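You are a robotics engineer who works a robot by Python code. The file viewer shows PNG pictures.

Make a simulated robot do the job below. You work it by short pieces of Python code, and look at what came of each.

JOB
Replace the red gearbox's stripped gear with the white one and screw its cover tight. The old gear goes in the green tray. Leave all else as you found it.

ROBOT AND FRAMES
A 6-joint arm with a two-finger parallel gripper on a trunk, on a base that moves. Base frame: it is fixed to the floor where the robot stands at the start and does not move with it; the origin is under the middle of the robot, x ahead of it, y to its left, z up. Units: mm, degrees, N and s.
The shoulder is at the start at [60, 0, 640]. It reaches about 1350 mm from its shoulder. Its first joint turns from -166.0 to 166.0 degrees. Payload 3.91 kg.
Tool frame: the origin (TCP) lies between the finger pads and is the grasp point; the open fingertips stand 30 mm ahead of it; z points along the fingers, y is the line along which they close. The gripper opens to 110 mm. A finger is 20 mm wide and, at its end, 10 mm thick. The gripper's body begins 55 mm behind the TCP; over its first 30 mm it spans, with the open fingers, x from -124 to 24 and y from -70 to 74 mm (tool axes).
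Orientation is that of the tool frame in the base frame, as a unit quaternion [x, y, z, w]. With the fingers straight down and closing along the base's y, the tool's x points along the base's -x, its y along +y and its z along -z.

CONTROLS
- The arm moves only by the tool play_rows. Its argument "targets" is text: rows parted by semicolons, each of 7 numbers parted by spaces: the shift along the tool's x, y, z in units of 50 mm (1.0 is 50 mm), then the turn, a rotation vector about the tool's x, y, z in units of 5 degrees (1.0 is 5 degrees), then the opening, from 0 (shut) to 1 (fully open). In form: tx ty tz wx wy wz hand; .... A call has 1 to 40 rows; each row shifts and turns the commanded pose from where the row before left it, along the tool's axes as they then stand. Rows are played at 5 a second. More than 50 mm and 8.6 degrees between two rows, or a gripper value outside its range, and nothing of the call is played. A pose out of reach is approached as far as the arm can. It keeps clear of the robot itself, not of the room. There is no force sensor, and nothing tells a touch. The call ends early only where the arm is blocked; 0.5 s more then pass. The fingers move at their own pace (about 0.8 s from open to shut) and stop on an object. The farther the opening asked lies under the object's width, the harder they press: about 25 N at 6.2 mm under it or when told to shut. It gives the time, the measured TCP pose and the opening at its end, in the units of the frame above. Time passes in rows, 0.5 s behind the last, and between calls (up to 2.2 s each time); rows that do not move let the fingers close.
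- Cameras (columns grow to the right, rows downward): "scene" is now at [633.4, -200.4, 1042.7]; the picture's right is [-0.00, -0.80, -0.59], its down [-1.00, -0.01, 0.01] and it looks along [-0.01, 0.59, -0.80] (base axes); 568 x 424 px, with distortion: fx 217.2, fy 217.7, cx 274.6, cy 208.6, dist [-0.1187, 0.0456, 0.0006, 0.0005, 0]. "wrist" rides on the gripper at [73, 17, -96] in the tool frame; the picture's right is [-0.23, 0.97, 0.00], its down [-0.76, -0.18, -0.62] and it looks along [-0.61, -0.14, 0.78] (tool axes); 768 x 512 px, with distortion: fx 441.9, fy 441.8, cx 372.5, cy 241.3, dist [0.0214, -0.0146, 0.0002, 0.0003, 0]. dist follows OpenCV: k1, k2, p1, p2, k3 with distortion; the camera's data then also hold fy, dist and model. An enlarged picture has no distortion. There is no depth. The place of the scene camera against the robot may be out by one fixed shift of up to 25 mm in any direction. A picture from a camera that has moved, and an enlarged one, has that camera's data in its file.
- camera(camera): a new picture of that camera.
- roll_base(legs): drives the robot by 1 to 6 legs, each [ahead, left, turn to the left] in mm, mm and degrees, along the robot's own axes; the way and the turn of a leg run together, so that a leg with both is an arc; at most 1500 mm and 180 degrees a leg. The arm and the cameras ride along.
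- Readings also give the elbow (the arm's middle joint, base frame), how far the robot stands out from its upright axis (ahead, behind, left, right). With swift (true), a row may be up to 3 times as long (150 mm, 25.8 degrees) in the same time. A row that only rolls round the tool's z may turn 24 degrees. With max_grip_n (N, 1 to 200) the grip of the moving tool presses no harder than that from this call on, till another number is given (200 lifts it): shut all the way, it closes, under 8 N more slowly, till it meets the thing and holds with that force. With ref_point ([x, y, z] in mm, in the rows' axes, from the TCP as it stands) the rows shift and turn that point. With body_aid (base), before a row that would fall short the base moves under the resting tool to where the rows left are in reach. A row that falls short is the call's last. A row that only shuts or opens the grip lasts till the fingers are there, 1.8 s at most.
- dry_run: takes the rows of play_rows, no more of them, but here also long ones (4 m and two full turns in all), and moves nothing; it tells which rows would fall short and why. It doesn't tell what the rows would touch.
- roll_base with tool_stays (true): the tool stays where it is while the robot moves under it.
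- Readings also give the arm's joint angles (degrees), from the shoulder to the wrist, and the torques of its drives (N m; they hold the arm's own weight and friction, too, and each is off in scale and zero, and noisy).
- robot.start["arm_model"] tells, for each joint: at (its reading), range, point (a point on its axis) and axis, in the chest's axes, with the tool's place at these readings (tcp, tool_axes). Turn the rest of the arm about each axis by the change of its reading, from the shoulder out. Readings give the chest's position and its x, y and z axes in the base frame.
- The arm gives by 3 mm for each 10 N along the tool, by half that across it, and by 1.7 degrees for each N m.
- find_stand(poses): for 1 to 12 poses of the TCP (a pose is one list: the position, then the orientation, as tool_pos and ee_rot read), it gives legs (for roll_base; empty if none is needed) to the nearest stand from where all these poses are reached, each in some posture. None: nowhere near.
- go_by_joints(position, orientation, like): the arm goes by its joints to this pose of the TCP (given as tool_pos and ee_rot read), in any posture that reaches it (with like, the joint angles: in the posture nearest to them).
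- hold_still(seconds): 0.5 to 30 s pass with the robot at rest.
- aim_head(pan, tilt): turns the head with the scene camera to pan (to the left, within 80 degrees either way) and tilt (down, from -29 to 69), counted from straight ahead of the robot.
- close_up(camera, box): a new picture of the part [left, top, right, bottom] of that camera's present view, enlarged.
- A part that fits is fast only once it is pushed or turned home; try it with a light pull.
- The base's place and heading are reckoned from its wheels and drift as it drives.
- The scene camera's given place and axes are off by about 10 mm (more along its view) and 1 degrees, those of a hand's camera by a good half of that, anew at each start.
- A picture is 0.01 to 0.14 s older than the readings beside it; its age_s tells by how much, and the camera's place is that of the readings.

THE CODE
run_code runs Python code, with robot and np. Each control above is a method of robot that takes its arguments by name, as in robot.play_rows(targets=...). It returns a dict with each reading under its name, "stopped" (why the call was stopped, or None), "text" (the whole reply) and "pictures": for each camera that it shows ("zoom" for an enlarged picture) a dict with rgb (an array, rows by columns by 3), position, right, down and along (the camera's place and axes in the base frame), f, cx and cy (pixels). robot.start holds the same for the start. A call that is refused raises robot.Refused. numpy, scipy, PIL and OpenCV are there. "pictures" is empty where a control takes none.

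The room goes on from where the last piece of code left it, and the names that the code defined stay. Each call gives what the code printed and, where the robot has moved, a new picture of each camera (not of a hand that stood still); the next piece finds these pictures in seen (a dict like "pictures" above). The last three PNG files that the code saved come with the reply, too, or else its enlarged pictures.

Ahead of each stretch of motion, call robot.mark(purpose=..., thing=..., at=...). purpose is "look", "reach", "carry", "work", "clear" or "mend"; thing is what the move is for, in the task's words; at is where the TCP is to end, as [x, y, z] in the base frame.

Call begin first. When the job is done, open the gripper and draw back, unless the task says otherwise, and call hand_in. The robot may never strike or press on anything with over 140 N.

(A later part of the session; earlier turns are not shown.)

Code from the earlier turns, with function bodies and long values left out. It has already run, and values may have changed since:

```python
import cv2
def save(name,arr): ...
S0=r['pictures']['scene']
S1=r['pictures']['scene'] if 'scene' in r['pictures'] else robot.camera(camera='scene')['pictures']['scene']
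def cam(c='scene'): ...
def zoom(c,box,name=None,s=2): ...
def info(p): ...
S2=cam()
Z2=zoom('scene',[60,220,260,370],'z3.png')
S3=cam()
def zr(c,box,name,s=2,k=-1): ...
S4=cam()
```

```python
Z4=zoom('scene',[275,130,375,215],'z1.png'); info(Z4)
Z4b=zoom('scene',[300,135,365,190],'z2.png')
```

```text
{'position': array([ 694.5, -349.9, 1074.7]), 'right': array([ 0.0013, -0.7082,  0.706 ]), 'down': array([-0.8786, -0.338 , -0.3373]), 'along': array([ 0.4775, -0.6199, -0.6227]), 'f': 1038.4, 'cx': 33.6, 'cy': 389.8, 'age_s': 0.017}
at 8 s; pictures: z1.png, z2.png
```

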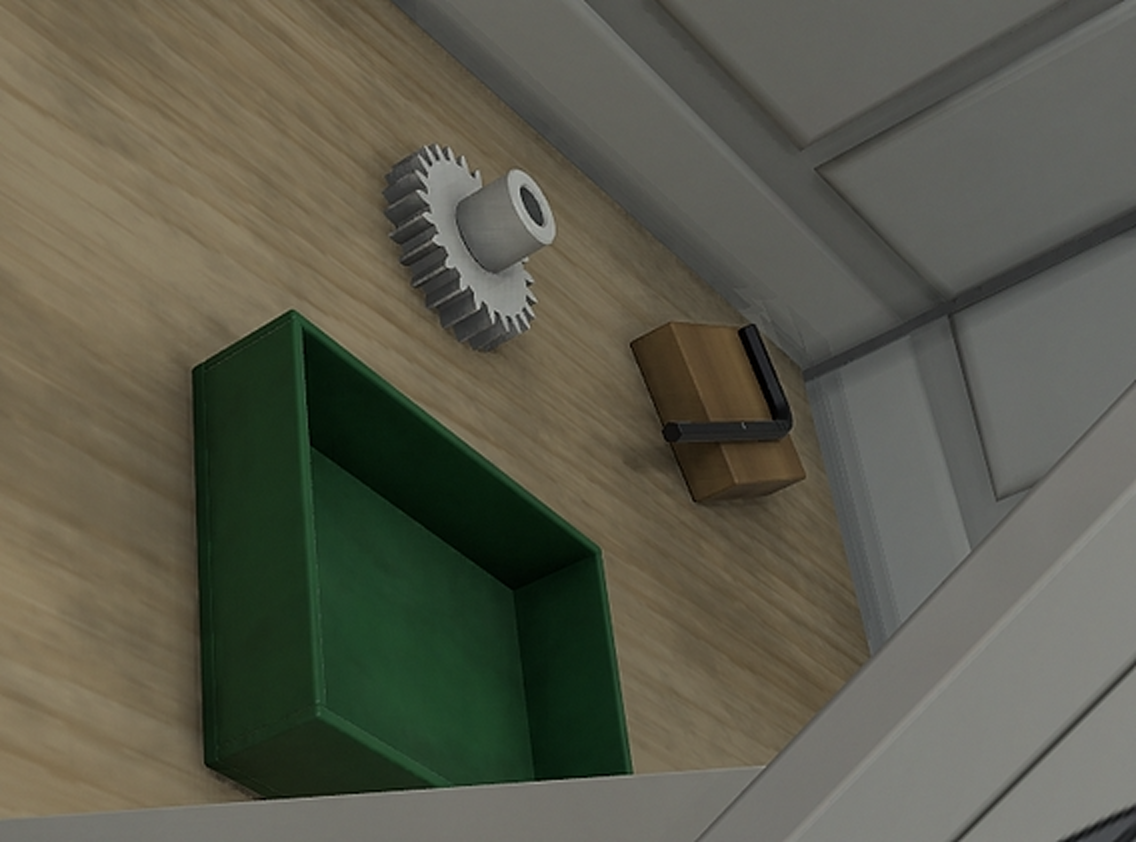

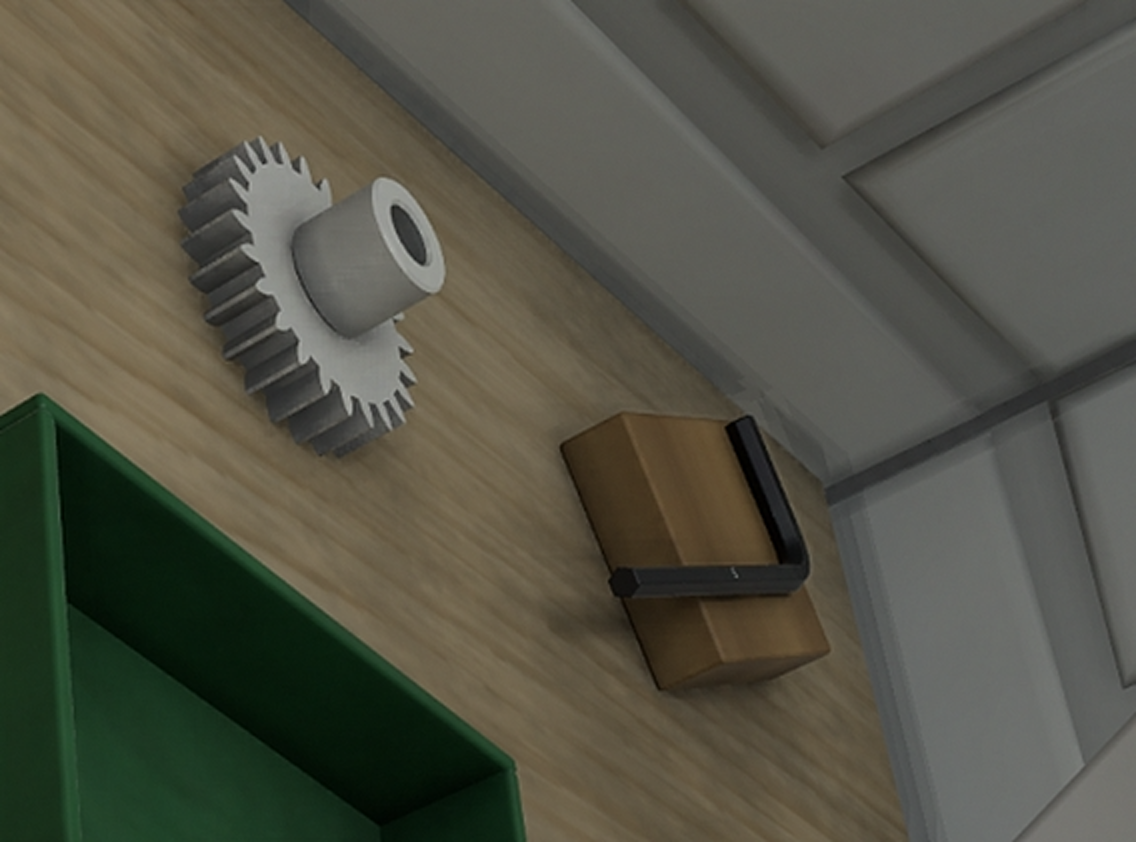

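```python
def ray(p,u,v):
    fx=p['f']; fy=p.get('fy',fx)
    if 'dist' in p and p['dist'] is not None:
        K=np.array([[fx,0,p['cx']],[0,fy,p['cy']],[0,0,1.]])
        x,y=cv2.undistortPointsIter(np.array([[[u,v]]],float),K,np.array(p['dist'],float),None,None,(3,100,1e-9))[0,0]
    else:
        x=(u-p['cx'])/fx; y=(v-p['cy'])/fy
    d=x*np.array(p['right'])+y*np.array(p['down'])+np.array(p['along'])
    return np.array(p['position'],float), d/np.linalg.norm(d)
def onz(p,u,v,z):
    o,d=ray(p,u,v); return o+d*(z-o[2])/d[2]
def tri(*obs):
    A=np.zeros((3,3));b=np.zeros(3);R=[]
    for p,u,v in obs:
        o,d=ray(p,u,v);M=np.eye(3)-np.outer(d,d);A+=M;b+=M@o;R.append((o,M))
    X=np.linalg.solve(A,b)
    return X,[round(float(np.linalg.norm(M@(X-o))),2) for o,M in R]
def proj(p,X):
    X=np.atleast_2d(X)-p['position']
    c=np.stack([X@p['right'],X@p['down'],X@p['along']],1)
    fx=p['f']; fy=p.get('fy',fx)
    K=np.array([[fx,0,p['cx']],[0,fy,p['cy']],[0,0,1.]])
    D=np.array(p['dist'],float) if 'dist' in p else np.zeros(5)
    return cv2.projectPoints(c,np.zeros(3),np.zeros(3),K,D)[0][:,0]
np.set_printoptions(precision=1,suppress=True)
W0=robot.start['pictures']['wrist']
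# board corner near front-left of the nozzle board
print(tri((S0,885/2.5,421/2.5),(S2,266,377)))
# screws
print('screwR',tri((S0,599/2.5,269/2.5),(S2,163.5,304)))
print('screwL',tri((S0,425/2.5,355/2.5),(S2,88,313)))
# card corner right
print('card corner',tri((S1,493/2.5,520/2.5),(S4,363/2.5,1049/2.5),(W0,203,250)))
print('gb card LL',tri((S0,638/2.5,74/2.5),(S2,198,211)))
print('hose card LR',tri((S0,560/2.5,84/2.5),(S2,176,201)))
```

```text
(array([ 659.5, -156. ,  895.7]), [2.44, 2.44])
screwR (array([706. , -85.5, 932.7]), [1.45, 1.45])
screwL (array([698.9,  14.9, 934.4]), [1.78, 1.78])
card corner (array([ 630.5, -429.7,  859.1]), [4.46, 3.24, 2.34])
gb card LL (array([812.5, -59.4, 888.6]), [2.52, 2.52])
hose card LR (array([851. ,   5.9, 873.8]), [2.03, 2.03])
at 8 s; pictures: none, as the robot has not moved
```

```python
zb=878
def P(p,u,v,z=None,s=1): return onz(p,u/s,v/s,zb if z is None else z)
print('bench edge',P(S0,1400,668,s=2.5),P(S0,320,598,s=2.5),P(S0,125,583,s=2.5),P(S1,0,632,s=2.5),P(S1,1020,502,s=2.5),P(S4,972,848,s=2.5))
print('bench back corner',P(Z4,805,378,s=2),P(Z4,400,0,s=2),P(Z4,870,655,s=2))
print('gear',P(Z4,440,260,s=2),P(Z4,532,207,zb+30,s=2))
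print('tray',P(Z4,195,372,s=2),P(Z4,208,765,s=2),P(Z4,515,588,s=2))
print('key block',P(Z4,630,345,s=2),P(Z4,695,502,s=2))
print('gb card',P(S2,198,211),P(S4,557,435,s=2.5))
print('card3 stand',P(S4,363,1049,s=2.5),P(S4,443,467,s=2.5),P(S4,600,540,s=2.5))
print('hose card',P(S0,560,84,s=2.5),P(S0,272,325,s=2.5))
print('screw block',P(S0,418,240,zb+20,s=2.5),P(S0,390,259,zb+20,s=2.5))
print('board',P(S2,266,377),P(S2,260,213),P(S2,439,156))
print('blue tall base',P(S2,389,205,zb+8),'short',P(S2,313,226,zb+8))
print('tall top', tri((S2,393,68),(S2,393,69))[0] if False else '')
for p,n in((S4,'S4'),):
    print(ray(p,1400/2.5,10/2.5),ray(p,1275/2.5,595/2.5))
```

```text
bench edge [ 603.2 -253.6  878. ] [563.5 303.3 878. ] [ 470.6 1598.6  878. ] [ 612.2 -320.5  878. ] [ 651.9 -901.5  878. ] [ 657.9 -896.7  878. ]
bench back corner [1110.1 -867.   878. ] [1109.3 -661.4  878. ] [1011.3 -871.2  878. ]
gear [1027.9 -666.5  878. ] [1017.4 -657.2  908. ]
tray [ 943.7 -578.8  878. ] [ 860.7 -578.6  878. ] [ 944.7 -681.8  878. ]
key block [1055.3 -753.9  878. ] [1016.  -775.9  878. ]
gb card [822.2 -44.4 878. ] [ 859.1 -455.1  878. ]
card3 stand [ 633.6 -421.   878. ] [ 816.7 -405.8  878. ] [ 812.3 -486.4  878. ]
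hose card [843.   -2.3 878. ] [824.2 440.4 878. ]
screw block [787.5  94.1 898. ] [787.3 128.8 898. ]
board [ 656.7 -144.6  878. ] [ 799.4 -135.1  878. ] [ 815.8 -305.2  878. ]
blue tall base [ 776.2 -255.   886. ] short [ 770.5 -192.2  886. ]
tall top 
(array([ 694.5, -349.9, 1074.7]), array([ 0.7, -0.6,  0.3])) (array([ 694.5, -349.9, 1074.7]), array([ 0.2, -1. ,  0.1]))
at 8 s; pictures: none, as the robot has not moved
```

```python
# card3 left edge: plane fit. bottom-left corner, points on left edge in S1 and S4
def plane_of(p,a,b):
    o,d1=ray(p,*a);_,d2=ray(p,*b);n=np.cross(d1,d2);return o,n/np.linalg.norm(n)
np.set_printoptions(precision=3,suppress=True)
print('"5" corner',tri((S1,793/2.5,120/2.5),(S4,677/2.5,777/2.5)))
print('grid node',tri((S1,1003/2.5,267/2.5),(S4,888/2.5,762/2.5)))
print('from above node',tri((S1,1158/2.5,382/2.5),(S4,1057/2.5,745/2.5)))
print('bottom corner',tri((S1,493/2.5,520/2.5),(S4,363/2.5,1049/2.5)))
print('stand',tri((S1,663/2.5,87/2.5),(S4,600/2.5,540/2.5)))
Z5=zoom('scene',[380,0,568,300],'z1.png')
```

```text
"5" corner (array([ 699.958, -427.696,  994.548]), [0.33, 0.33])
grid node (array([ 706.448, -521.41 ,  993.095]), [1.16, 1.16])
from above node (array([ 724.555, -790.918,  990.397]), [4.93, 4.93])
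bottom corner (array([ 634.921, -420.456,  882.562]), [1.05, 1.05])
stand (array([ 809.844, -484.95 ,  882.532]), [1.44, 1.44])
at 8 s; pictures: z1.png
```

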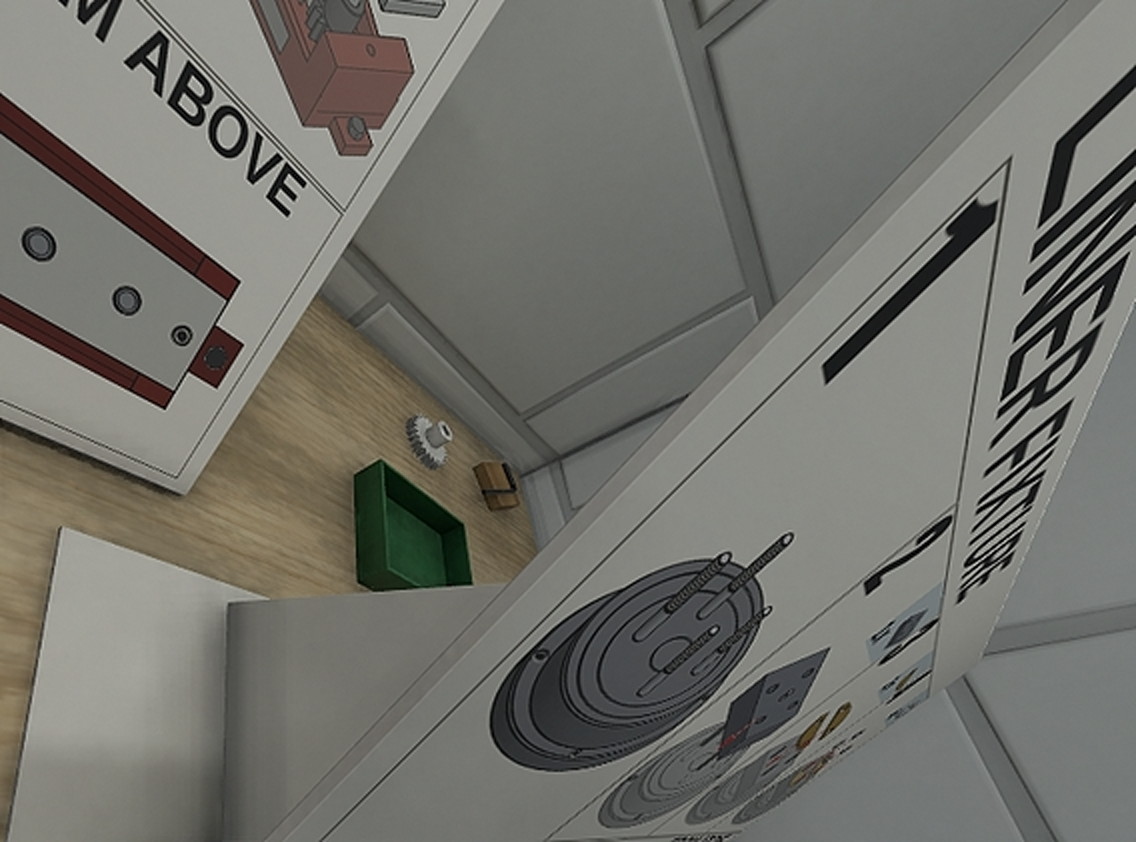

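```python
robot.mark(purpose="look", thing="forearm's clearance over the cards", at=[524.7,-277.7,1017.8])
r=robot.aim_head(pan=80, tilt=45); print(r['text'])
S5=cam(); info(S5)
save('s5.png',cv2.resize(S5['rgb'],None,fx=2.5,fy=2.5,interpolation=cv2.INTER_CUBIC))
```

```text
time_s: 10.2
tool_pos: [524.7, -277.5, 1017.5]
ee_rot: [0.0, 1.0, 0.001, -0.001]
gripper_width: 110.0
joint angles: [30.9, -5.4, 0.0, 101.3, 0.0, 84.1, -30.9]
joint torques: [1.11, -29.69, 0.25, -31.27, 0.14, -0.16, 0.21]
elbow: [53.6, 6.2, 1232.2]
robot x, y, heading: [3.8, -3.5, -0.2]
stands out: [626.0, 305.0, 305.0, 348.0]
chest position: [60.6, 0.2, 639.2]
chest axes: [[1.0, 0.0, -0.0023], [0.0, 1.0, 0.0008], [0.0023, -0.0008, 1.0]]
head pan, tilt: [79.9, 44.9]
{'position': array([ 536.3, -169.6, 1128.3]), 'right': array([-0.002, -0.174, -0.985]), 'down': array([-0.708, -0.695,  0.124]), 'along': array([-0.706,  0.698, -0.122]), 'f': 217.2, 'cx': 274.6, 'cy': 208.6, 'fy': 217.7, 'dist': array([-0.119,  0.046,  0.001,  0.001,  0.   ]), 'model': 'radial', 'age_s': 0.032}
at 10 s; pictures: scene, wrist, s5.png
```

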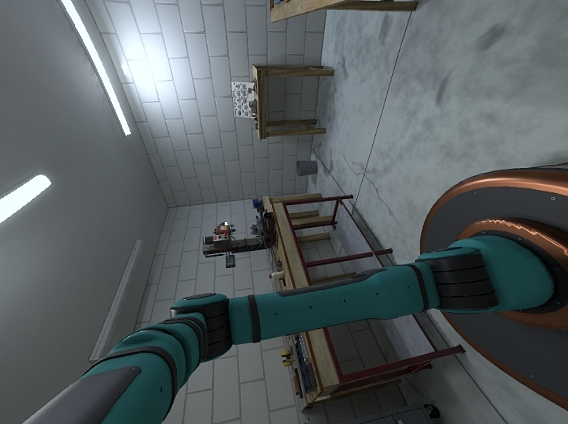

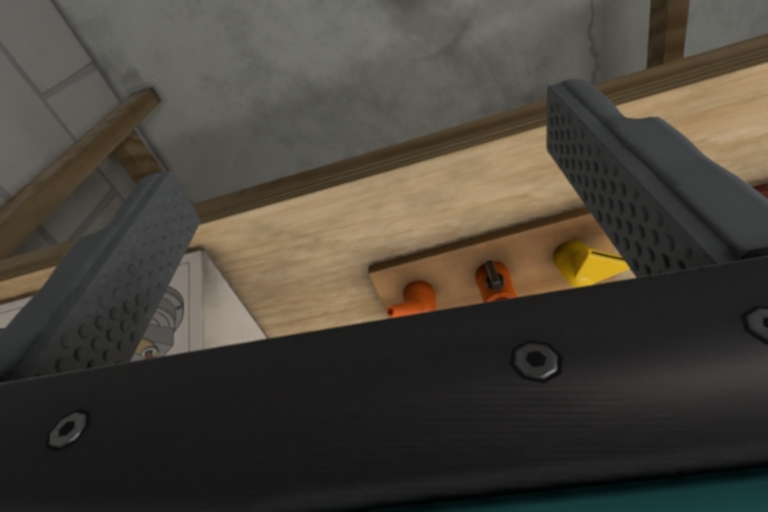

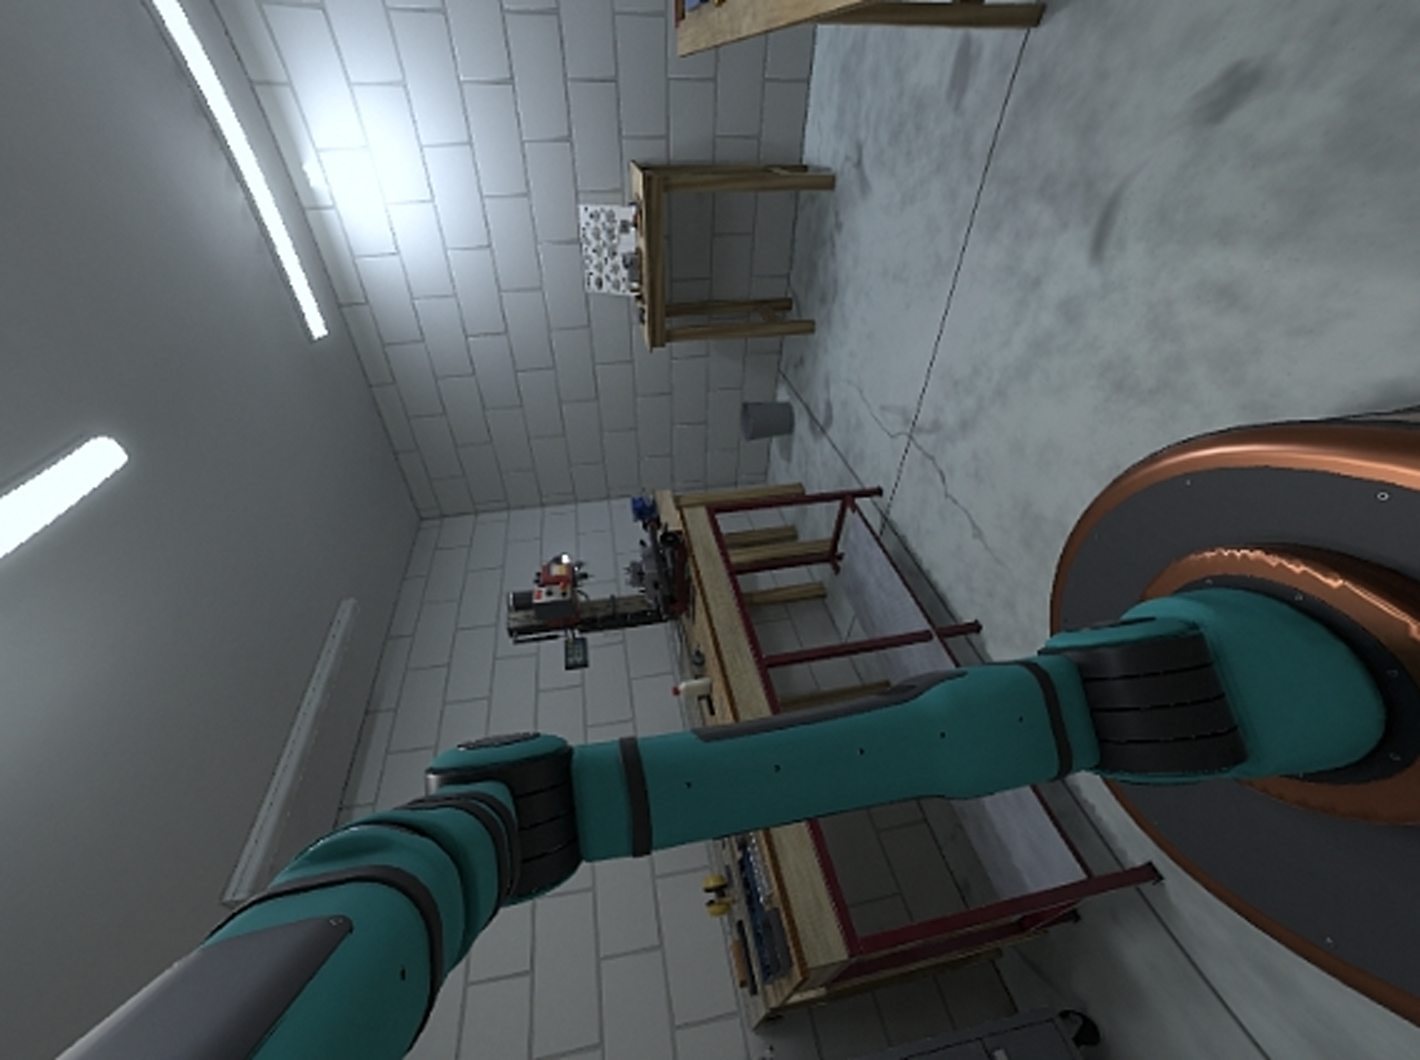

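```python
from scipy.spatial.transform import Rotation as Rot
np.set_printoptions(precision=1,suppress=True)
AM=robot.start['arm_model']
C0=np.array(robot.start['chest position']); CA0=np.array(robot.start['chest axes']).T
pts=np.array(AM['point']); axs=np.array(AM['axis'])
def w(p): return C0+CA0@p
def linedist(o,d,a,b):
    n=np.cross(d,b); n/=np.linalg.norm(n)
    M=np.array([d,-b,n]).T; t=np.linalg.solve(M,a-o)
    return t[2],t[1],o+d*t[0]
a=w(pts[5]); b=CA0@axs[4]
for u,v in [(255,1058),(350,1040),(410,1040),(440,985),(470,950),(500,905),(60,1058),(150,985),(210,938),(280,880),(320,838)]:
    o,d=ray(S5,u/2.5,v/2.5); print((u,v),np.round(linedist(o,d,a,b)[:2],1),linedist(o,d,a,b)[2])
a=w(pts[1]); b=CA0@(pts[3]-pts[1]); b/=np.linalg.norm(b)
for u,v in [(620,738),(800,708),(960,668),(640,853),(800,820),(960,798),(1150,780)]:
    o,d=ray(S5,u/2.5,v/2.5); print('upper',(u,v),np.round(linedist(o,d,a,b)[:2],1))
# bench legs seen in wrist picture
for n,(u,v) in {'leg R foot':(152,90),'leg mid':(668,0),'edge':(400,165)}.items():
    print(n,onz(W0,u,v,0),onz(W0,u,v,400),onz(W0,u,v,860))
```

```text
(255, 1058) [  -5.6 -234.7] [ 323.7 -152.8 1252.4]
(350, 1040) [  14.9 -255.5] [ 297.6 -153.  1239.3]
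(410, 1040) [  32.7 -261. ] [ 287.5 -156.1 1223.6]
(440, 985) [  34.4 -292.9] [ 259.9 -140.2 1225.3]
(470, 950) [  40.4 -321.2] [ 234.4 -126.8 1222.2]
(500, 905) [  46.6 -369.9] [ 191.6 -102.4 1220.7]
(60, 1058) [ -39.6 -198.2] [ 371.9 -145.9 1263.6]
(150, 985) [ -40.2 -216.8] [ 356.4 -135.8 1265.6]
(210, 938) [ -40.6 -236.4] [ 339.9 -125.5 1267.7]
(280, 880) [ -42.5 -272.9] [ 309.7 -105.1 1271.7]
(320, 838) [ -47.4 -305.9] [ 284.3  -84.  1275.8]
upper (620, 738) [-35.5 512.9]
upper (800, 708) [-35. 347.]
upper (960, 668) [-43.1 181.4]
upper (640, 853) [ 58.9 507.5]
upper (800, 820) [ 56.9 369.8]
upper (960, 798) [ 67.5 224.6]
upper (1150, 780) [88.5 43.1]
leg R foot [ 714.  -889.8    0. ] [ 619.9 -663.8  400. ] [ 511.7 -403.9  860. ]
leg mid [794.4 339.3   0. ] [671.4 123.8 400. ] [ 530. -124.  860.]
edge [1064.  -321.3    0. ] [ 844.1 -299.5  400. ] [ 591.4 -274.4  860. ]
at 10 s; pictures: none, as the robot has not moved
```

```python
from scipy.optimize import least_squares
Q0=np.array(AM['at']); RNG=np.array(AM['range']); TCP0=np.array(AM['tcp']); TA0=np.array(AM['tool_axes']).T
JI=[0,1,3,4,5,6]
def fk(q,Cp=C0,CA=CA0):
    R=CA.copy(); t=Cp.copy(); P_=[]
    for j in range(7):
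        P_.append(R@pts[j]+t)
        if j==2: continue
        Rj=Rot.from_rotvec(axs[j]/np.linalg.norm(axs[j])*np.radians(q[j]-Q0[j])).as_matrix()
        t=t+R@(pts[j]-Rj@pts[j]); R=R@Rj
    return R@TCP0+t, R@TA0, np.array(P_)
def ik(p,Rt,q0,Cp=C0,CA=CA0):
    def f(x):
        q=np.array(q0,float); q[JI]=x
        pp,RR,_=fk(q,Cp,CA)
        return np.r_[pp-p,200*Rot.from_matrix(RR@Rt.T).as_rotvec()]
    s=least_squares(f,np.array(q0,float)[JI],xtol=1e-6)
    q=np.array(q0,float); q[JI]=s.x
    return q,np.linalg.norm(s.fun)
def Rdown(yaw=0):  # yaw 0: tool x=-X, y=+Y
    return Rot.from_euler('z',yaw,degrees=True).as_matrix()@np.diag([-1.,1,-1])
def cardpts(a,b,back,n=15):
    a=np.array(a,float);b=np.array(b,float)
    d=(b-a)/np.linalg.norm(b-a); nb=np.array([-d[1],d[0],0]); nb*=np.sign(nb[0])
    up=nb*0.5+np.array([0,0,0.866])
    return np.array([a+(b-a)*s+up*297*t for s in np.linspace(0,1,43) for t in np.linspace(0,1,n)])
card3=cardpts([635,-420,880],[666,-839,880],1)
cardG=cardpts([822,-40,880],[857,-457,880],1)
cardH=cardpts([843,0,880],[815,420,880],1)
OBS=np.vstack([card3,cardG,cardH])
def segd(a,b,X):
    d=b-a; t=np.clip((X-a)@d/(d@d),0,1); return np.linalg.norm(X-a-np.outer(t,d),axis=1).min()
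edge=np.array([[603-(y+253)*0.075,y,z] for y in np.arange(-880,400,20) for z in (790,880)])
def clear(q,Cp,CA=CA0):
    p,R,P_=fk(q,Cp,CA)
    fa=(P_[4]-P_[5]); fa/=np.linalg.norm(fa)
    return segd(P_[5],P_[5]+fa*540,OBS)-45, segd(P_[1],P_[3],edge)-70
targets={'key':[1015,-750,915],'gear':[1020,-660,925],'tray':[905,-635,925]}
for bx in (100,200,300,380):
  for by in (-500,-350,-200,-100,0,100):
    Cp=C0+np.array([bx,by,0]); out=[]
    for n,t in targets.items():
        az=np.degrees(np.arctan2(t[1]-Cp[1],t[0]-Cp[0]))
        q,e=ik(np.array(t,float),Rdown(az),[-az,30,0,60,0,90,0],Cp)
        out.append((n,round(e),np.round(clear(q,Cp))))
    print(bx,by,out)
```

```text
100 -500 [('key', 0, array([-41., 182.])), ('gear', 0, array([-30., 190.])), ('tray', 0, array([-30., 279.]))]
100 -350 [('key', 0, array([-38., 136.])), ('gear', 0, array([-42., 157.])), ('tray', 0, array([-32., 251.]))]
100 -200 [('key', 0, array([-42.,  40.])), ('gear', 0, array([-37.,  96.])), ('tray', 0, array([-38., 210.]))]
100 -100 [('key', 24, array([-41., -43.])), ('gear', 0, array([-39.,  -3.])), ('tray', 0, array([-42., 174.]))]
100 0 [('key', 66, array([-41., -28.])), ('gear', 34, array([-43., -46.])), ('tray', 0, array([-44., 118.]))]
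100 100 [('key', 110, array([-40., -12.])), ('gear', 75, array([-22., -33.])), ('tray', 9, array([-41.,  -6.]))]
200 -500 [('key', 0, array([-19., 168.])), ('gear', 0, array([ -9., 175.])), ('tray', 0, array([-24., 239.]))]
200 -350 [('key', 0, array([-29., 133.])), ('gear', 0, array([-15., 146.])), ('tray', 0, array([-25., 211.]))]
200 -200 [('key', 0, array([-36.,  83.])), ('gear', 0, array([-31., 106.])), ('tray', 0, array([-27., 175.]))]
200 -100 [('key', 0, array([-41.,  27.])), ('gear', 0, array([-37.,  68.])), ('tray', 0, array([-32., 148.]))]
200 0 [('key', 18, array([-43., -58.])), ('gear', 0, array([-37.,   3.])), ('tray', 0, array([-41., 114.]))]
200 100 [('key', 65, array([-22., -59.])), ('gear', 28, array([  4., -56.])), ('tray', 0, array([-42.,  64.]))]
300 -500 [('key', 0, array([ -5., 124.])), ('gear', 0, array([  4., 132.])), ('tray', 0, array([-22., 183.]))]
300 -350 [('key', 0, array([-8., 92.])), ('gear', 0, array([  2., 104.])), ('tray', 0, array([-19., 153.]))]
300 -200 [('key', 0, array([-23.,  54.])), ('gear', 0, array([-6., 70.])), ('tray', 0, array([-19., 118.]))]
300 -100 [('key', 0, array([-44.,  22.])), ('gear', 0, array([-20.,  43.])), ('tray', 0, array([-21.,  93.]))]
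300 0 [('key', 0, array([-44., -28.])), ('gear', 0, array([-41.,   9.])), ('tray', 0, array([-28.,  68.]))]
300 100 [('key', 24, array([  9., -47.])), ('gear', 0, array([ -4., -48.])), ('tray', 0, array([-44.,  37.]))]
380 -500 [('key', 0, array([ 3., 78.])), ('gear', 0, array([10., 87.])), ('tray', 0, array([-22., 124.]))]
380 -350 [('key', 0, array([ 4., 46.])), ('gear', 0, array([12., 58.])), ('tray', 0, array([-17.,  98.]))]
380 -200 [('key', 0, array([-4., 11.])), ('gear', 0, array([10., 25.])), ('tray', 0, array([-13.,  62.]))]
380 -100 [('key', 0, array([-21., -15.])), ('gear', 0, array([1., 1.])), ('tray', 0, array([-13.,  39.]))]
380 0 [('key', 0, array([-38., -47.])), ('gear', 0, array([-18., -26.])), ('tray', 0, array([-17.,  16.]))]
380 100 [('key', 0, array([  7., -54.])), ('gear', 0, array([ -5., -59.])), ('tray', 0, array([-30.,  -8.]))]
at 10 s; pictures: none, as the robot has not moved
```

```python
def onplane(p,u,v,a,n):
    o,d=ray(p,u,v); return o+d*((a-o)@n)/(d@n)
n=np.array([-0.075,0.997,0]); a=np.array([699.96,-427.7,994.5])
print('5 corner',onplane(S4,677/2.5,777/2.5,a,n),'1 corner',onplane(S4,1318/2.5,130/2.5,a,n))
a2=np.array([634.9,-420.5,882.5])
for uv in [(363,1049),(700,690),(1000,400),(1400,5)]: print('edge',onplane(S4,uv[0]/2.5,uv[1]/2.5,a2,n))
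nn=np.cross(np.array([0.075,-0.997,0]),np.array([0.4985,0.0375,0.866]))
for uv in [(1275,597),(1420,275),(1350,430)]: print('top',onplane(S4,uv[0]/2.5,uv[1]/2.5,a,nn), onplane(S4,uv[0]/2.5,uv[1]/2.5,a2+np.array([31.5,-419,0]),n))
print('mid leg',onz(S5,1040/2.5,15/2.5,0))
# key
for z in (892,896,900,904):
    c=onz(Z4,790/2,430/2,z);e=onz(Z4,672/2,432/2,z);s=onz(Z4,746/2,326/2,z)
    print(z,c,e,s,np.linalg.norm(e-c),np.linalg.norm(s-c))
print('block h',[onz(Z4,670/2,322/2,z) for z in (890,895,900)],onz(Z4,630/2,345/2,880))
targets={'key':[1010,-745,925],'gear':[1018,-657,930],'tray':[912,-635,936]}
for bx in (360,400,440):
  for by in (-520,-450,-380,-300):
    Cp=C0+np.array([bx,by,0]); out=[]
    for n_,t in targets.items():
        az=np.degrees(np.arctan2(t[1]-Cp[1],t[0]-Cp[0]))
        for tilt in ((0,15) if n_=='tray' else (0,)):
            R=Rdown(az)@Rot.from_euler('y',tilt,degrees=True).as_matrix()
            q,e=ik(np.array(t,float),R,[-az,30,0,60,0,90,0],Cp)
            out.append((n_,np.round(clear(q,Cp))))
    t=np.array([706,-85,960.]); az=np.degrees(np.arctan2(t[1]-Cp[1],t[0]-Cp[0]))
    q,e=ik(t,Rdown(0),[-az,0,0,100,0,90,0],Cp)
    print(bx,by,out,q,np.round(clear(q,Cp)))
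```

```text
5 corner [ 700.  -427.7  994.1] 1 corner [ 762.6 -423.  1104.2]
edge [ 634.  -420.6  879.2]
edge [ 712.2 -414.7 1012.8]
edge [ 738.8 -412.7 1067. ]
edge [ 760.  -411.1 1105.7]
top [ 804.3 -823.1 1123.3] [ 805.7 -829.  1123.9]
top [ 780.5 -489.7 1125.5] [ 981.  -815.8 1244.1]
top [ 787.3 -565.7 1127.4] [ 897.5 -822.1 1189.9]
mid leg [ 544.3 1361.4    0. ]
892 [1051.6 -811.8  892. ] [1011.1 -739.8  892. ] [1079.  -796.2  892. ] 82.61847929811718 31.500141789146106
896 [1043.8 -801.7  896. ] [1004.2 -731.2  896. ] [1070.6 -786.5  896. ] 80.80964559700904 30.810483512426785
900 [1036.  -791.5  900. ] [ 997.2 -722.7  900. ] [1062.2 -776.7  900. ] 79.0008118959008 30.12082523570766
904 [1028.1 -781.4  904. ] [ 990.3 -714.2  904. ] [1053.7 -766.9  904. ] 77.19197819479265 29.43116695898859
block h [array([1055.6, -753.8,  890. ]), array([1045.8, -742.8,  895. ]), array([1036. , -731.9,  900. ])] [1051.6 -749.8  880. ]
360 -520 [('key', array([ 6., 98.])), ('gear', array([ 10., 104.])), ('tray', array([-12., 141.])), ('tray', array([ -3., 126.]))] [-56.6  -6.8   0.  108.8   0.   78.   56.6] [201. 137.]
360 -450 [('key', array([ 6., 83.])), ('gear', array([12., 92.])), ('tray', array([-10., 131.])), ('tray', array([ -2., 113.]))] [-51.8 -12.3   0.  113.9   0.   78.5  51.8] [201. 141.]
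360 -380 [('key', array([ 6., 68.])), ('gear', array([12., 78.])), ('tray', array([ -9., 118.])), ('tray', array([-1., 99.]))] [-45.7 -17.6   0.  118.1   0.   79.5  45.7] [201. 146.]
360 -300 [('key', array([ 4., 50.])), ('gear', array([12., 61.])), ('tray', array([-6., 99.])), ('tray', array([-0., 81.]))] [-36.8 -23.    0.  121.9   0.   81.2  36.8] [201. 151.]
400 -520 [('key', array([ 8., 73.])), ('gear', array([12., 80.])), ('tray', array([-13., 110.])), ('tray', array([-3., 98.]))] [-60.4  -8.8   0.  110.7   0.   78.1  60.4] [194. 100.]
400 -450 [('key', array([10., 58.])), ('gear', array([14., 67.])), ('tray', array([-10., 100.])), ('tray', array([-1., 87.]))] [-55.9 -14.7   0.  115.8   0.   78.9  55.9] [201. 104.]
400 -380 [('key', array([11., 42.])), ('gear', array([16., 53.])), ('tray', array([-8., 87.])), ('tray', array([ 1., 72.]))] [-50.  -20.4   0.  120.1   0.   80.3  50. ] [201. 109.]
400 -300 [('key', array([10., 24.])), ('gear', array([17., 35.])), ('tray', array([-5., 70.])), ('tray', array([ 2., 53.]))] [-41.  -26.3   0.  123.9   0.   82.4  41. ] [201. 116.]
440 -520 [('key', array([10., 47.])), ('gear', array([13., 55.])), ('tray', array([-14.,  79.])), ('tray', array([-3., 67.]))] [-64.5 -10.6   0.  112.4   0.   78.3  64.5] [178.  61.]
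440 -450 [('key', array([13., 31.])), ('gear', array([16., 41.])), ('tray', array([-11.,  67.])), ('tray', array([-1., 56.]))] [-60.4 -16.8   0.  117.5   0.   79.3  60.4] [192.  66.]
440 -380 [('key', array([15., 15.])), ('gear', array([19., 26.])), ('tray', array([-8., 54.])), ('tray', array([ 2., 44.]))] [-54.9 -22.9   0.  121.8   0.   81.1  54.9] [201.  72.]
440 -300 [('key', array([16., -3.])), ('gear', array([21.,  8.])), ('tray', array([-4., 39.])), ('tray', array([ 5., 24.]))] [-46.  -29.4   0.  125.7   0.   83.7  46. ] [201.  80.]
at 10 s; pictures: none, as the robot has not moved
```

```python
robot.mark(purpose="look", thing="the gearbox's picture card", at=[524.7,-277.7,1017.8])
robot.aim_head(pan=55, tilt=-29)
S6=cam(); info(S6)
Z6=zr('scene',[60,0,340,210],'z1.png',k=-1)
Z6b=zoom('scene',[200,230,440,410],'z2.png')
```

```text
{'position': array([ 694.7, -194. , 1088.8]), 'right': array([-0. , -0.6, -0.8]), 'down': array([-0.9,  0.4, -0.3]), 'along': array([ 0.5,  0.7, -0.5]), 'f': 217.2, 'cx': 274.6, 'cy': 208.6, 'fy': 217.7, 'dist': array([-0.1,  0. ,  0. ,  0. ,  0. ]), 'model': 'radial', 'age_s': 0.024}
at 12 s; pictures: scene, wrist, z1.png, z2.png
```

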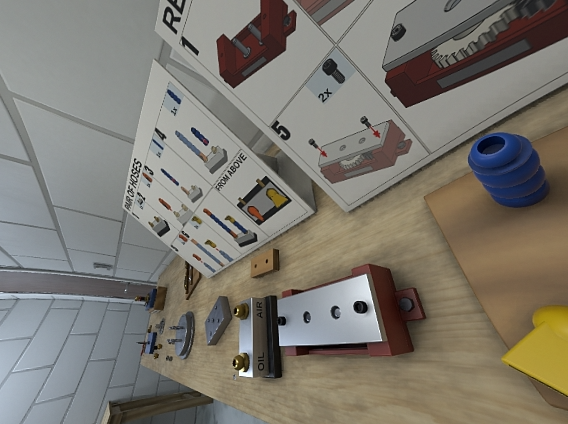

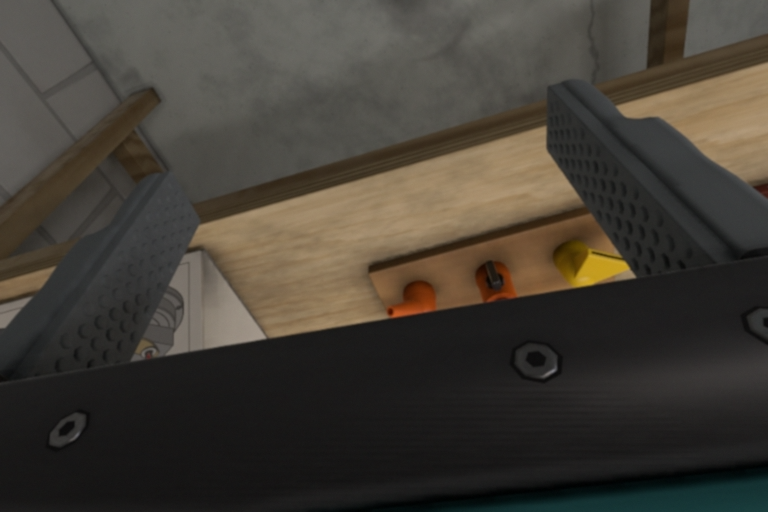

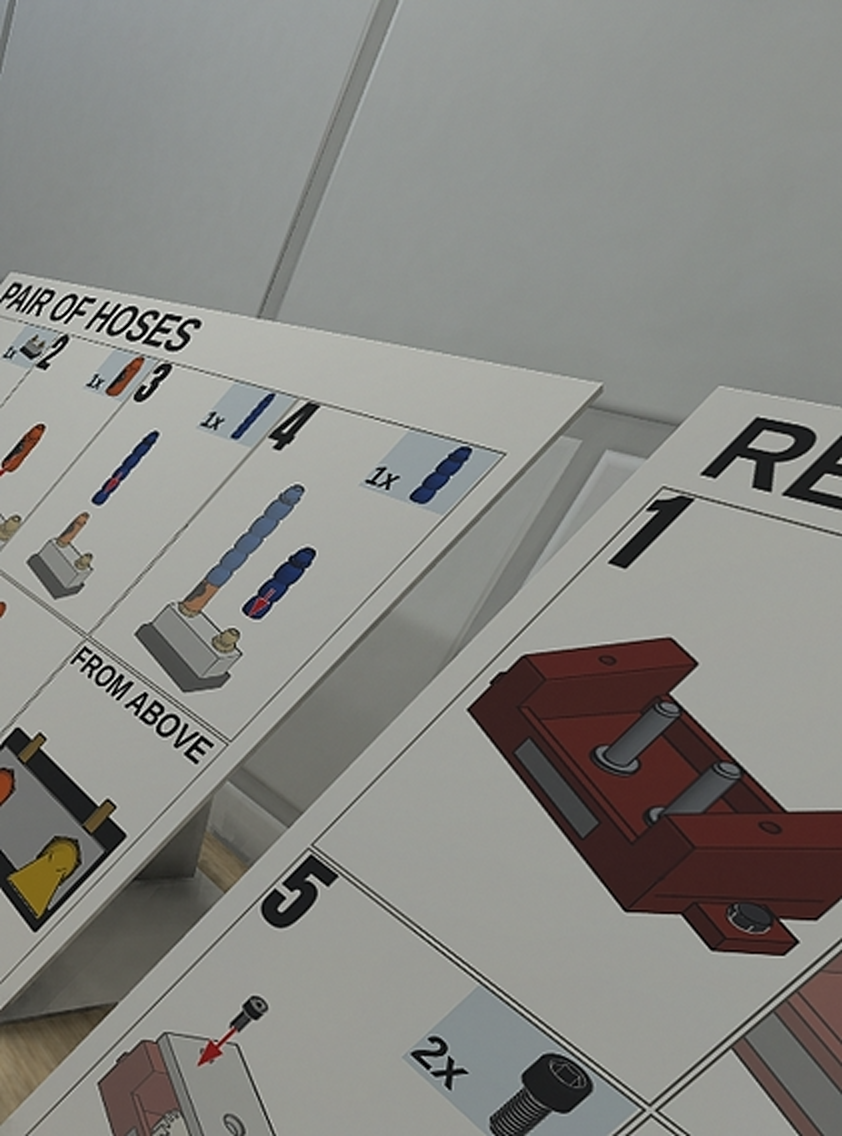

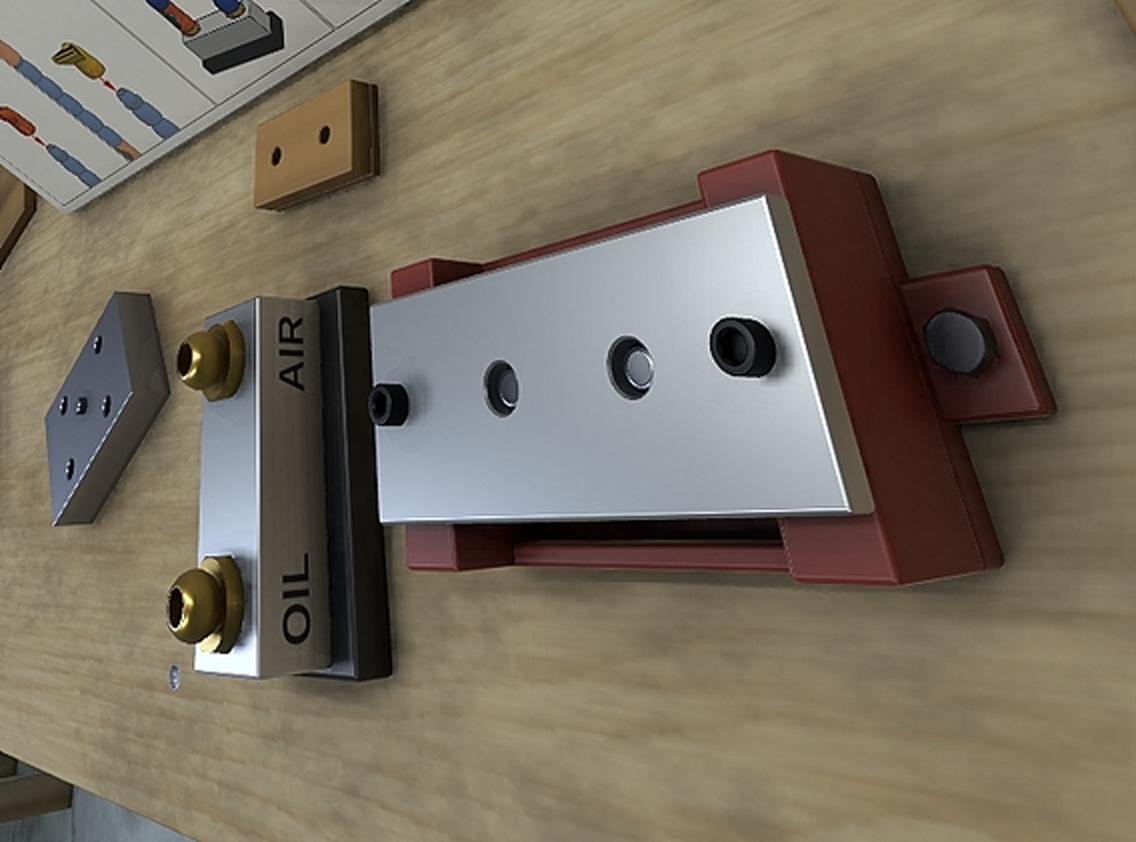

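```python
robot.mark(purpose="look", thing="fingertips and cover screws", at=[524.7,-277.7,1017.8])
r=robot.aim_head(pan=0, tilt=25); print(r['text'])
S7=cam(); np.set_printoptions(precision=3,suppress=True); info(S7)
save('s7.png',cv2.resize(S7['rgb'],None,fx=2,fy=2,interpolation=cv2.INTER_CUBIC))
```

```text
time_s: 13.7
tool_pos: [524.7, -277.5, 1017.5]
ee_rot: [0.0, 1.0, 0.001, -0.001]
gripper_width: 110.0
joint angles: [30.9, -5.4, 0.0, 101.3, 0.0, 84.1, -30.9]
joint torques: [1.4, -30.03, 0.28, -31.03, 0.11, -0.22, 0.21]
elbow: [53.6, 6.2, 1232.2]
robot x, y, heading: [3.8, -3.5, -0.2]
stands out: [639.0, 305.0, 305.0, 348.0]
chest position: [60.6, 0.2, 639.2]
chest axes: [[1.0, 0.0, -0.0023], [0.0, 1.0, 0.0008], [0.0023, -0.0008, 1.0]]
head pan, tilt: [0.1, 24.9]
{'position': array([ 578. , -277.3, 1018.9]), 'right': array([-0.   , -1.   , -0.003]), 'down': array([-0.906, -0.001,  0.423]), 'along': array([-0.423,  0.003, -0.906]), 'f': 217.2, 'cx': 274.6, 'cy': 208.6, 'fy': 217.7, 'dist': array([-0.119,  0.046,  0.001,  0.001,  0.   ]), 'model': 'radial', 'age_s': 0.03}
at 14 s; pictures: scene, wrist, s7.png
```

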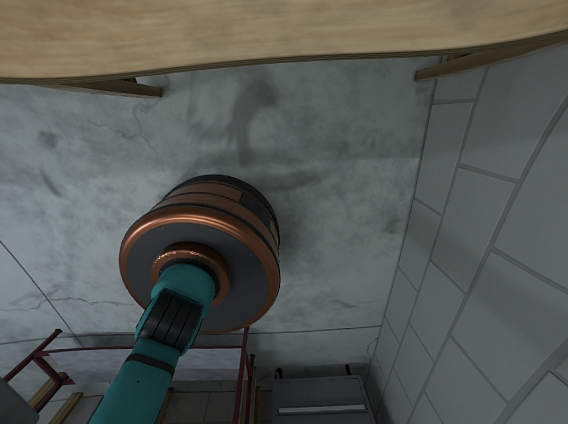

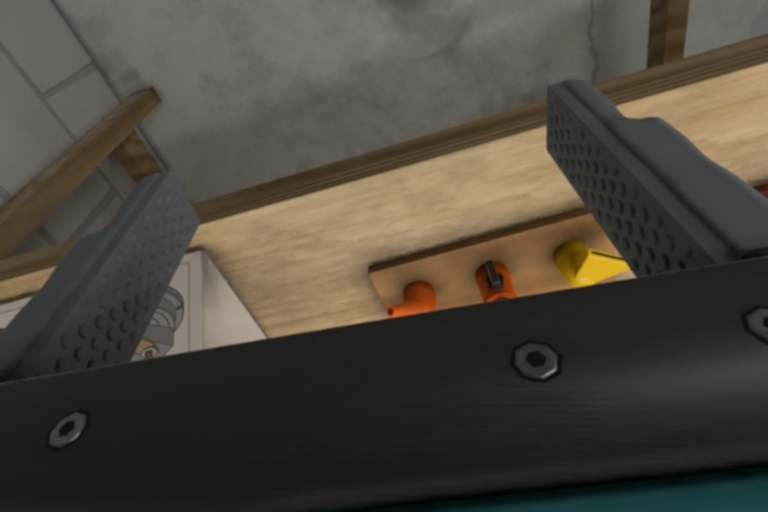

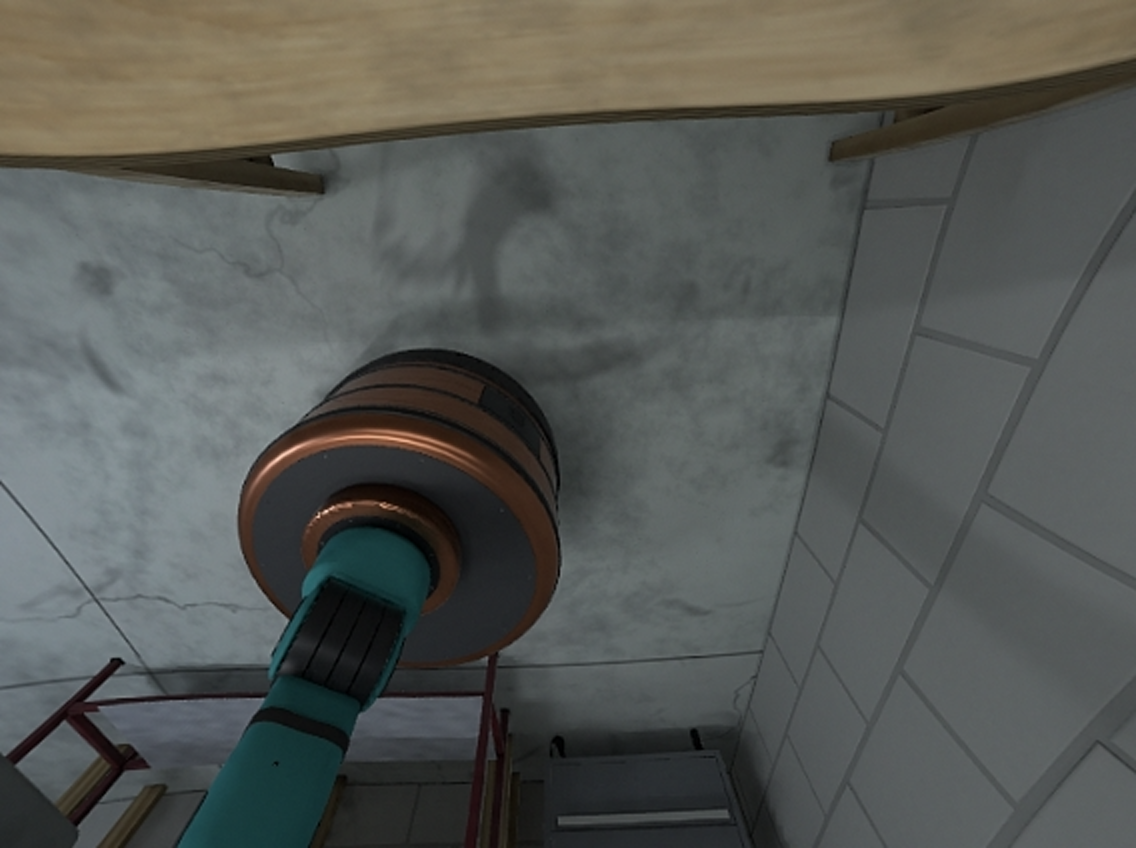

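```python
np.set_printoptions(precision=1,suppress=True)
print('legs',onz(S7,325/2,185/2,0),onz(S7,830/2,152/2,0),'wall',onz(S7,845/2,300/2,0),onz(S7,765/2,650/2,0))
print('short blue top',tri((S2,283,179),(S6,490,146)))
print('screwR',tri((S0,599/2.5,269/2.5),(S2,163.5,304),(Z6b,733/2,346/2)),tri((Z2,598/2,462/2),(Z6b,733/2,346/2)))
print('screwL',tri((S0,425/2.5,355/2.5),(Z2,153/2,530/2),(Z6b,380/2,404/2)))
print('air ball',tri((S0,326/2.5,366/2.5),(S2,37,301),(Z6b,185/2,360/2)))
print('oil ball',tri((S0,327/2.5,484/2.5),(Z6b,176/2,605/2)))
print('blk holes',tri((S0,418/2.5,240/2.5),(Z2,296/2,142/2),(Z6b,324/2,134/2)),tri((S0,390/2.5,259/2.5),(Z2,214/2,162/2),(Z6b,276/2,157/2)))
print('cover corner',tri((S0,638/2.5,346/2.5),(Z2,655/2,661/2),(Z6b,848/2,513/2)),tri((S0,634/2.5,191/2.5),(Z2,713/2,283/2),(Z6b,765/2,196/2)))
print('yellow tip',tri((S0,843/2.5,321/2.5),(S2,248,353)),'valve top',tri((S0,1400/2.5,35/2.5),(S2,380,316)))
print('tall blue', [onz(S2,393,68,z) for z in (960,980,1000,1020)])

def quat(r): return Rot.from_quat(r['ee_rot']).as_matrix()
class St: pass
st=St(); st.p=np.array(robot.start['tool_pos']); st.R=Rdown(0); st.g=1.0; st.last=None
def rows_from(poses,p=None,R=None):
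    p=st.p.copy() if p is None else p; R=st.R.copy() if R is None else R
    out=[]
    for (pp,RR,g) in poses:
        d=R.T@(np.array(pp)-p)/50; wv=np.degrees(Rot.from_matrix(R.T@RR).as_rotvec())/5
        out.append(' '.join('%.5f'%x for x in (*d,*wv,g))); p=np.array(pp,float); R=RR
    return '; '.join(out)
def slerp(R0,R1,s): return R0@Rot.from_rotvec(s*Rot.from_matrix(R0.T@R1).as_rotvec()).as_matrix()
def ease(s): return s*s*(3-2*s)
def line(p1,R1=None,g=None,v=30,wmax=7.5,p0=None,R0=None,g0=None,n=None,smooth=True):
    p0=st.p if p0 is None else np.array(p0,float); R0=st.R if R0 is None else R0; g0=st.g if g0 is None else g0
    R1=R0 if R1 is None else R1; g=g0 if g is None else g; p1=np.array(p1,float)
    ang=np.degrees(np.linalg.norm(Rot.from_matrix(R0.T@R1).as_rotvec())); k=1.5 if smooth else 1
    if n is None: n=int(max(1,np.ceil(k*np.linalg.norm(p1-p0)/v),np.ceil(k*ang/wmax)))
    f=ease if smooth else (lambda s:s)
    return [(p0+(p1-p0)*f(i/n),slerp(R0,R1,f(i/n)),g) for i in range(1,n+1)]
def show(r):
    print('t',r['time_s'],'pos',r['tool_pos'],'err',np.array(r['tool_pos'])-st.p,'rot err',np.degrees(Rot.from_matrix(quat(r)@st.R.T).as_rotvec()).round(2).tolist(),'w',r['gripper_width'],'q',r['joint angles'],'tq',r['joint torques'],'stopped',r['stopped'])
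def play(poses,quiet=False,**kw):
    for i in range(0,len(poses),40):
        ch=poses[i:i+40]
        r=robot.play_rows(targets=rows_from(ch),**kw)
        st.p=np.array(ch[-1][0],float); st.R=ch[-1][1]; st.g=ch[-1][2]; st.last=r
        if r['stopped']:
            print('STOPPED',r['text']); break
    if not quiet: show(r)
    return r
def dry(poses): print(robot.dry_run(targets=rows_from(poses))['text'])
dry(line([706,-85,1060],Rdown(-30),0.3))
```

```text
legs [657.7 213.8   0. ] [ 724.7 -871.4    0. ] wall [ 414.3 -987.     0. ] [ -846.4 -1073.2     0. ]
short blue top (array([ 769.4, -195.7,  960.1]), [0.18, 0.18])
screwR (array([706. , -84.5, 932.3]), [1.78, 1.21, 0.81]) (array([705.6, -86.5, 936.3]), [0.32, 0.32])
screwL (array([698.3,  15.7, 935. ]), [2.71, 1.62, 1.27])
air ball (array([712.4, 121.1, 938.1]), [3.48, 2.24, 1.46])
oil ball (array([648.1, 112.2, 938.3]), [2.23, 2.23])
blk holes (array([789.2,  99.9, 898.1]), [2.74, 1.3, 1.5]) (array([787.2, 131.7, 900. ]), [3.08, 1.44, 1.95])
cover corner (array([682. , -95.6, 926.7]), [1.46, 1.22, 0.63]) (array([730.6, -92.5, 926.4]), [2.05, 1.61, 0.59])
yellow tip (array([ 677.7, -156.4,  923.9]), [0.78, 0.78]) valve top (array([ 696.8, -233.2,  928.5]), [0.25, 0.25])
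tall blue [array([ 832.8, -272.4,  960. ]), array([ 803.6, -264.4,  980. ]), array([ 774.4, -256.4, 1000. ]), array([ 745.2, -248.4, 1020. ])]
every row is in reach
at 14 s; pictures: scene, wrist
```

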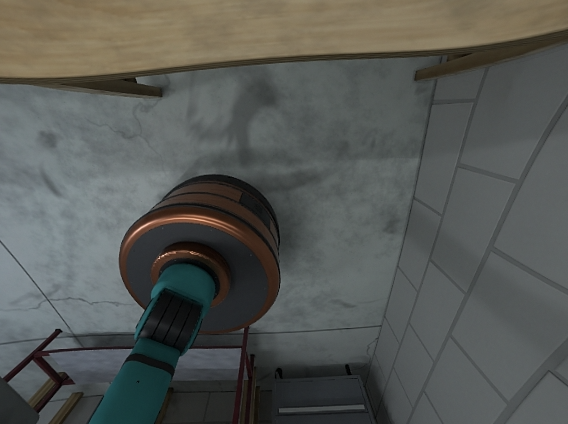

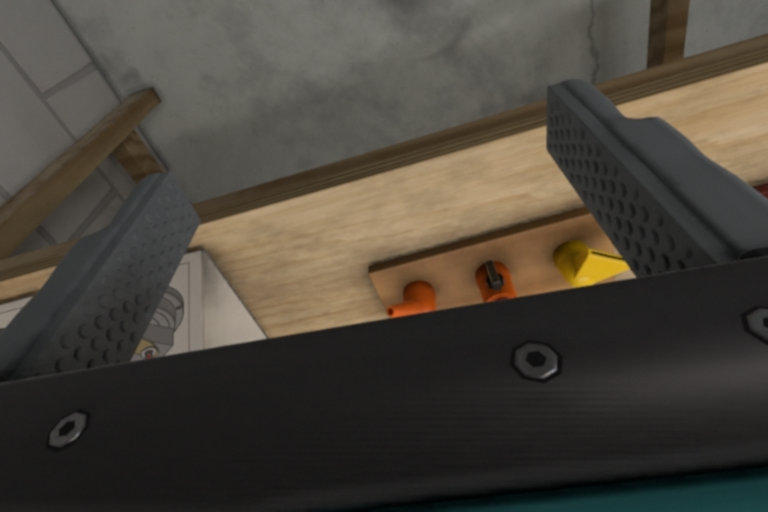

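```python
VIEWS=[]
def snap(tag,r=None):
    r=st.last if r is None else r
    a=robot.camera(camera='scene'); b=robot.camera(camera='wrist')
    V=dict(tag=tag,p=np.array(r['tool_pos']),R=quat(r),w=r['gripper_width'],q=r['joint angles'],scene=a['pictures']['scene'],wrist=b['pictures']['wrist'],cp=st.p.copy(),cR=st.R.copy())
    VIEWS.append(V); return V
robot.mark(purpose="reach", thing="right cover screw", at=[700,-85,1050])
r=play(line([700,-85,1050],Rdown(-45),0.2,v=35))
print(r['text'])
V=snap('a')
info(V['scene']); info(V['wrist'])
```

```text
t 17.1 pos [700.5, -84.6, 1050.9] err [0.5 0.4 0.9] rot err [-0.06, 0.15, 0.33] w 22.1 q [7.5, 4.5, 0.0, 87.0, 0.0, 88.4, 37.2] tq [1.98, -44.71, 0.36, -30.65, 0.11, -0.28, 0.16] stopped None
time_s: 17.1
tool_pos: [700.5, -84.6, 1050.9]
ee_rot: [0.38, 0.925, -0.001, -0.001]
gripper_width: 22.1
joint angles: [7.5, 4.5, 0.0, 87.0, 0.0, 88.4, 37.2]
joint torques: [1.98, -44.71, 0.36, -30.65, 0.11, -0.28, 0.16]
elbow: [151.0, -13.4, 1227.5]
joints allow a turn about the tool's z of: [130.0, -210.0]
robot x, y, heading: [3.8, -3.5, -0.2]
stands out: [803.0, 305.0, 305.0, 305.0]
chest position: [62.3, 0.2, 639.3]
chest axes: [[1.0, 0.0, -0.0033], [0.0, 1.0, 0.0003], [0.0033, -0.0003, 1.0]]
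head pan, tilt: [0.1, 24.9]
{'position': array([ 736.7, -121.4, 1052.2]), 'right': array([-0.7, -0.7,  0. ]), 'down': array([-0.6,  0.6,  0.4]), 'along': array([-0.3,  0.3, -0.9]), 'f': 217.2, 'cx': 274.6, 'cy': 208.6, 'fy': 217.7, 'dist': array([-0.1,  0. ,  0. ,  0. ,  0. ]), 'model': 'radial', 'age_s': 0.037}
{'position': array([ 659.4,  -22.4, 1145.9]), 'right': array([ 0.8,  0.5, -0. ]), 'down': array([ 0.4, -0.7,  0.6]), 'along': array([ 0.3, -0.5, -0.8]), 'f': 441.9, 'cx': 372.5, 'cy': 241.3, 'fy': 441.8, 'dist': array([ 0., -0.,  0.,  0.,  0.]), 'model': 'radial', 'age_s': 0.039}
at 17 s; pictures: scene, wrist
```

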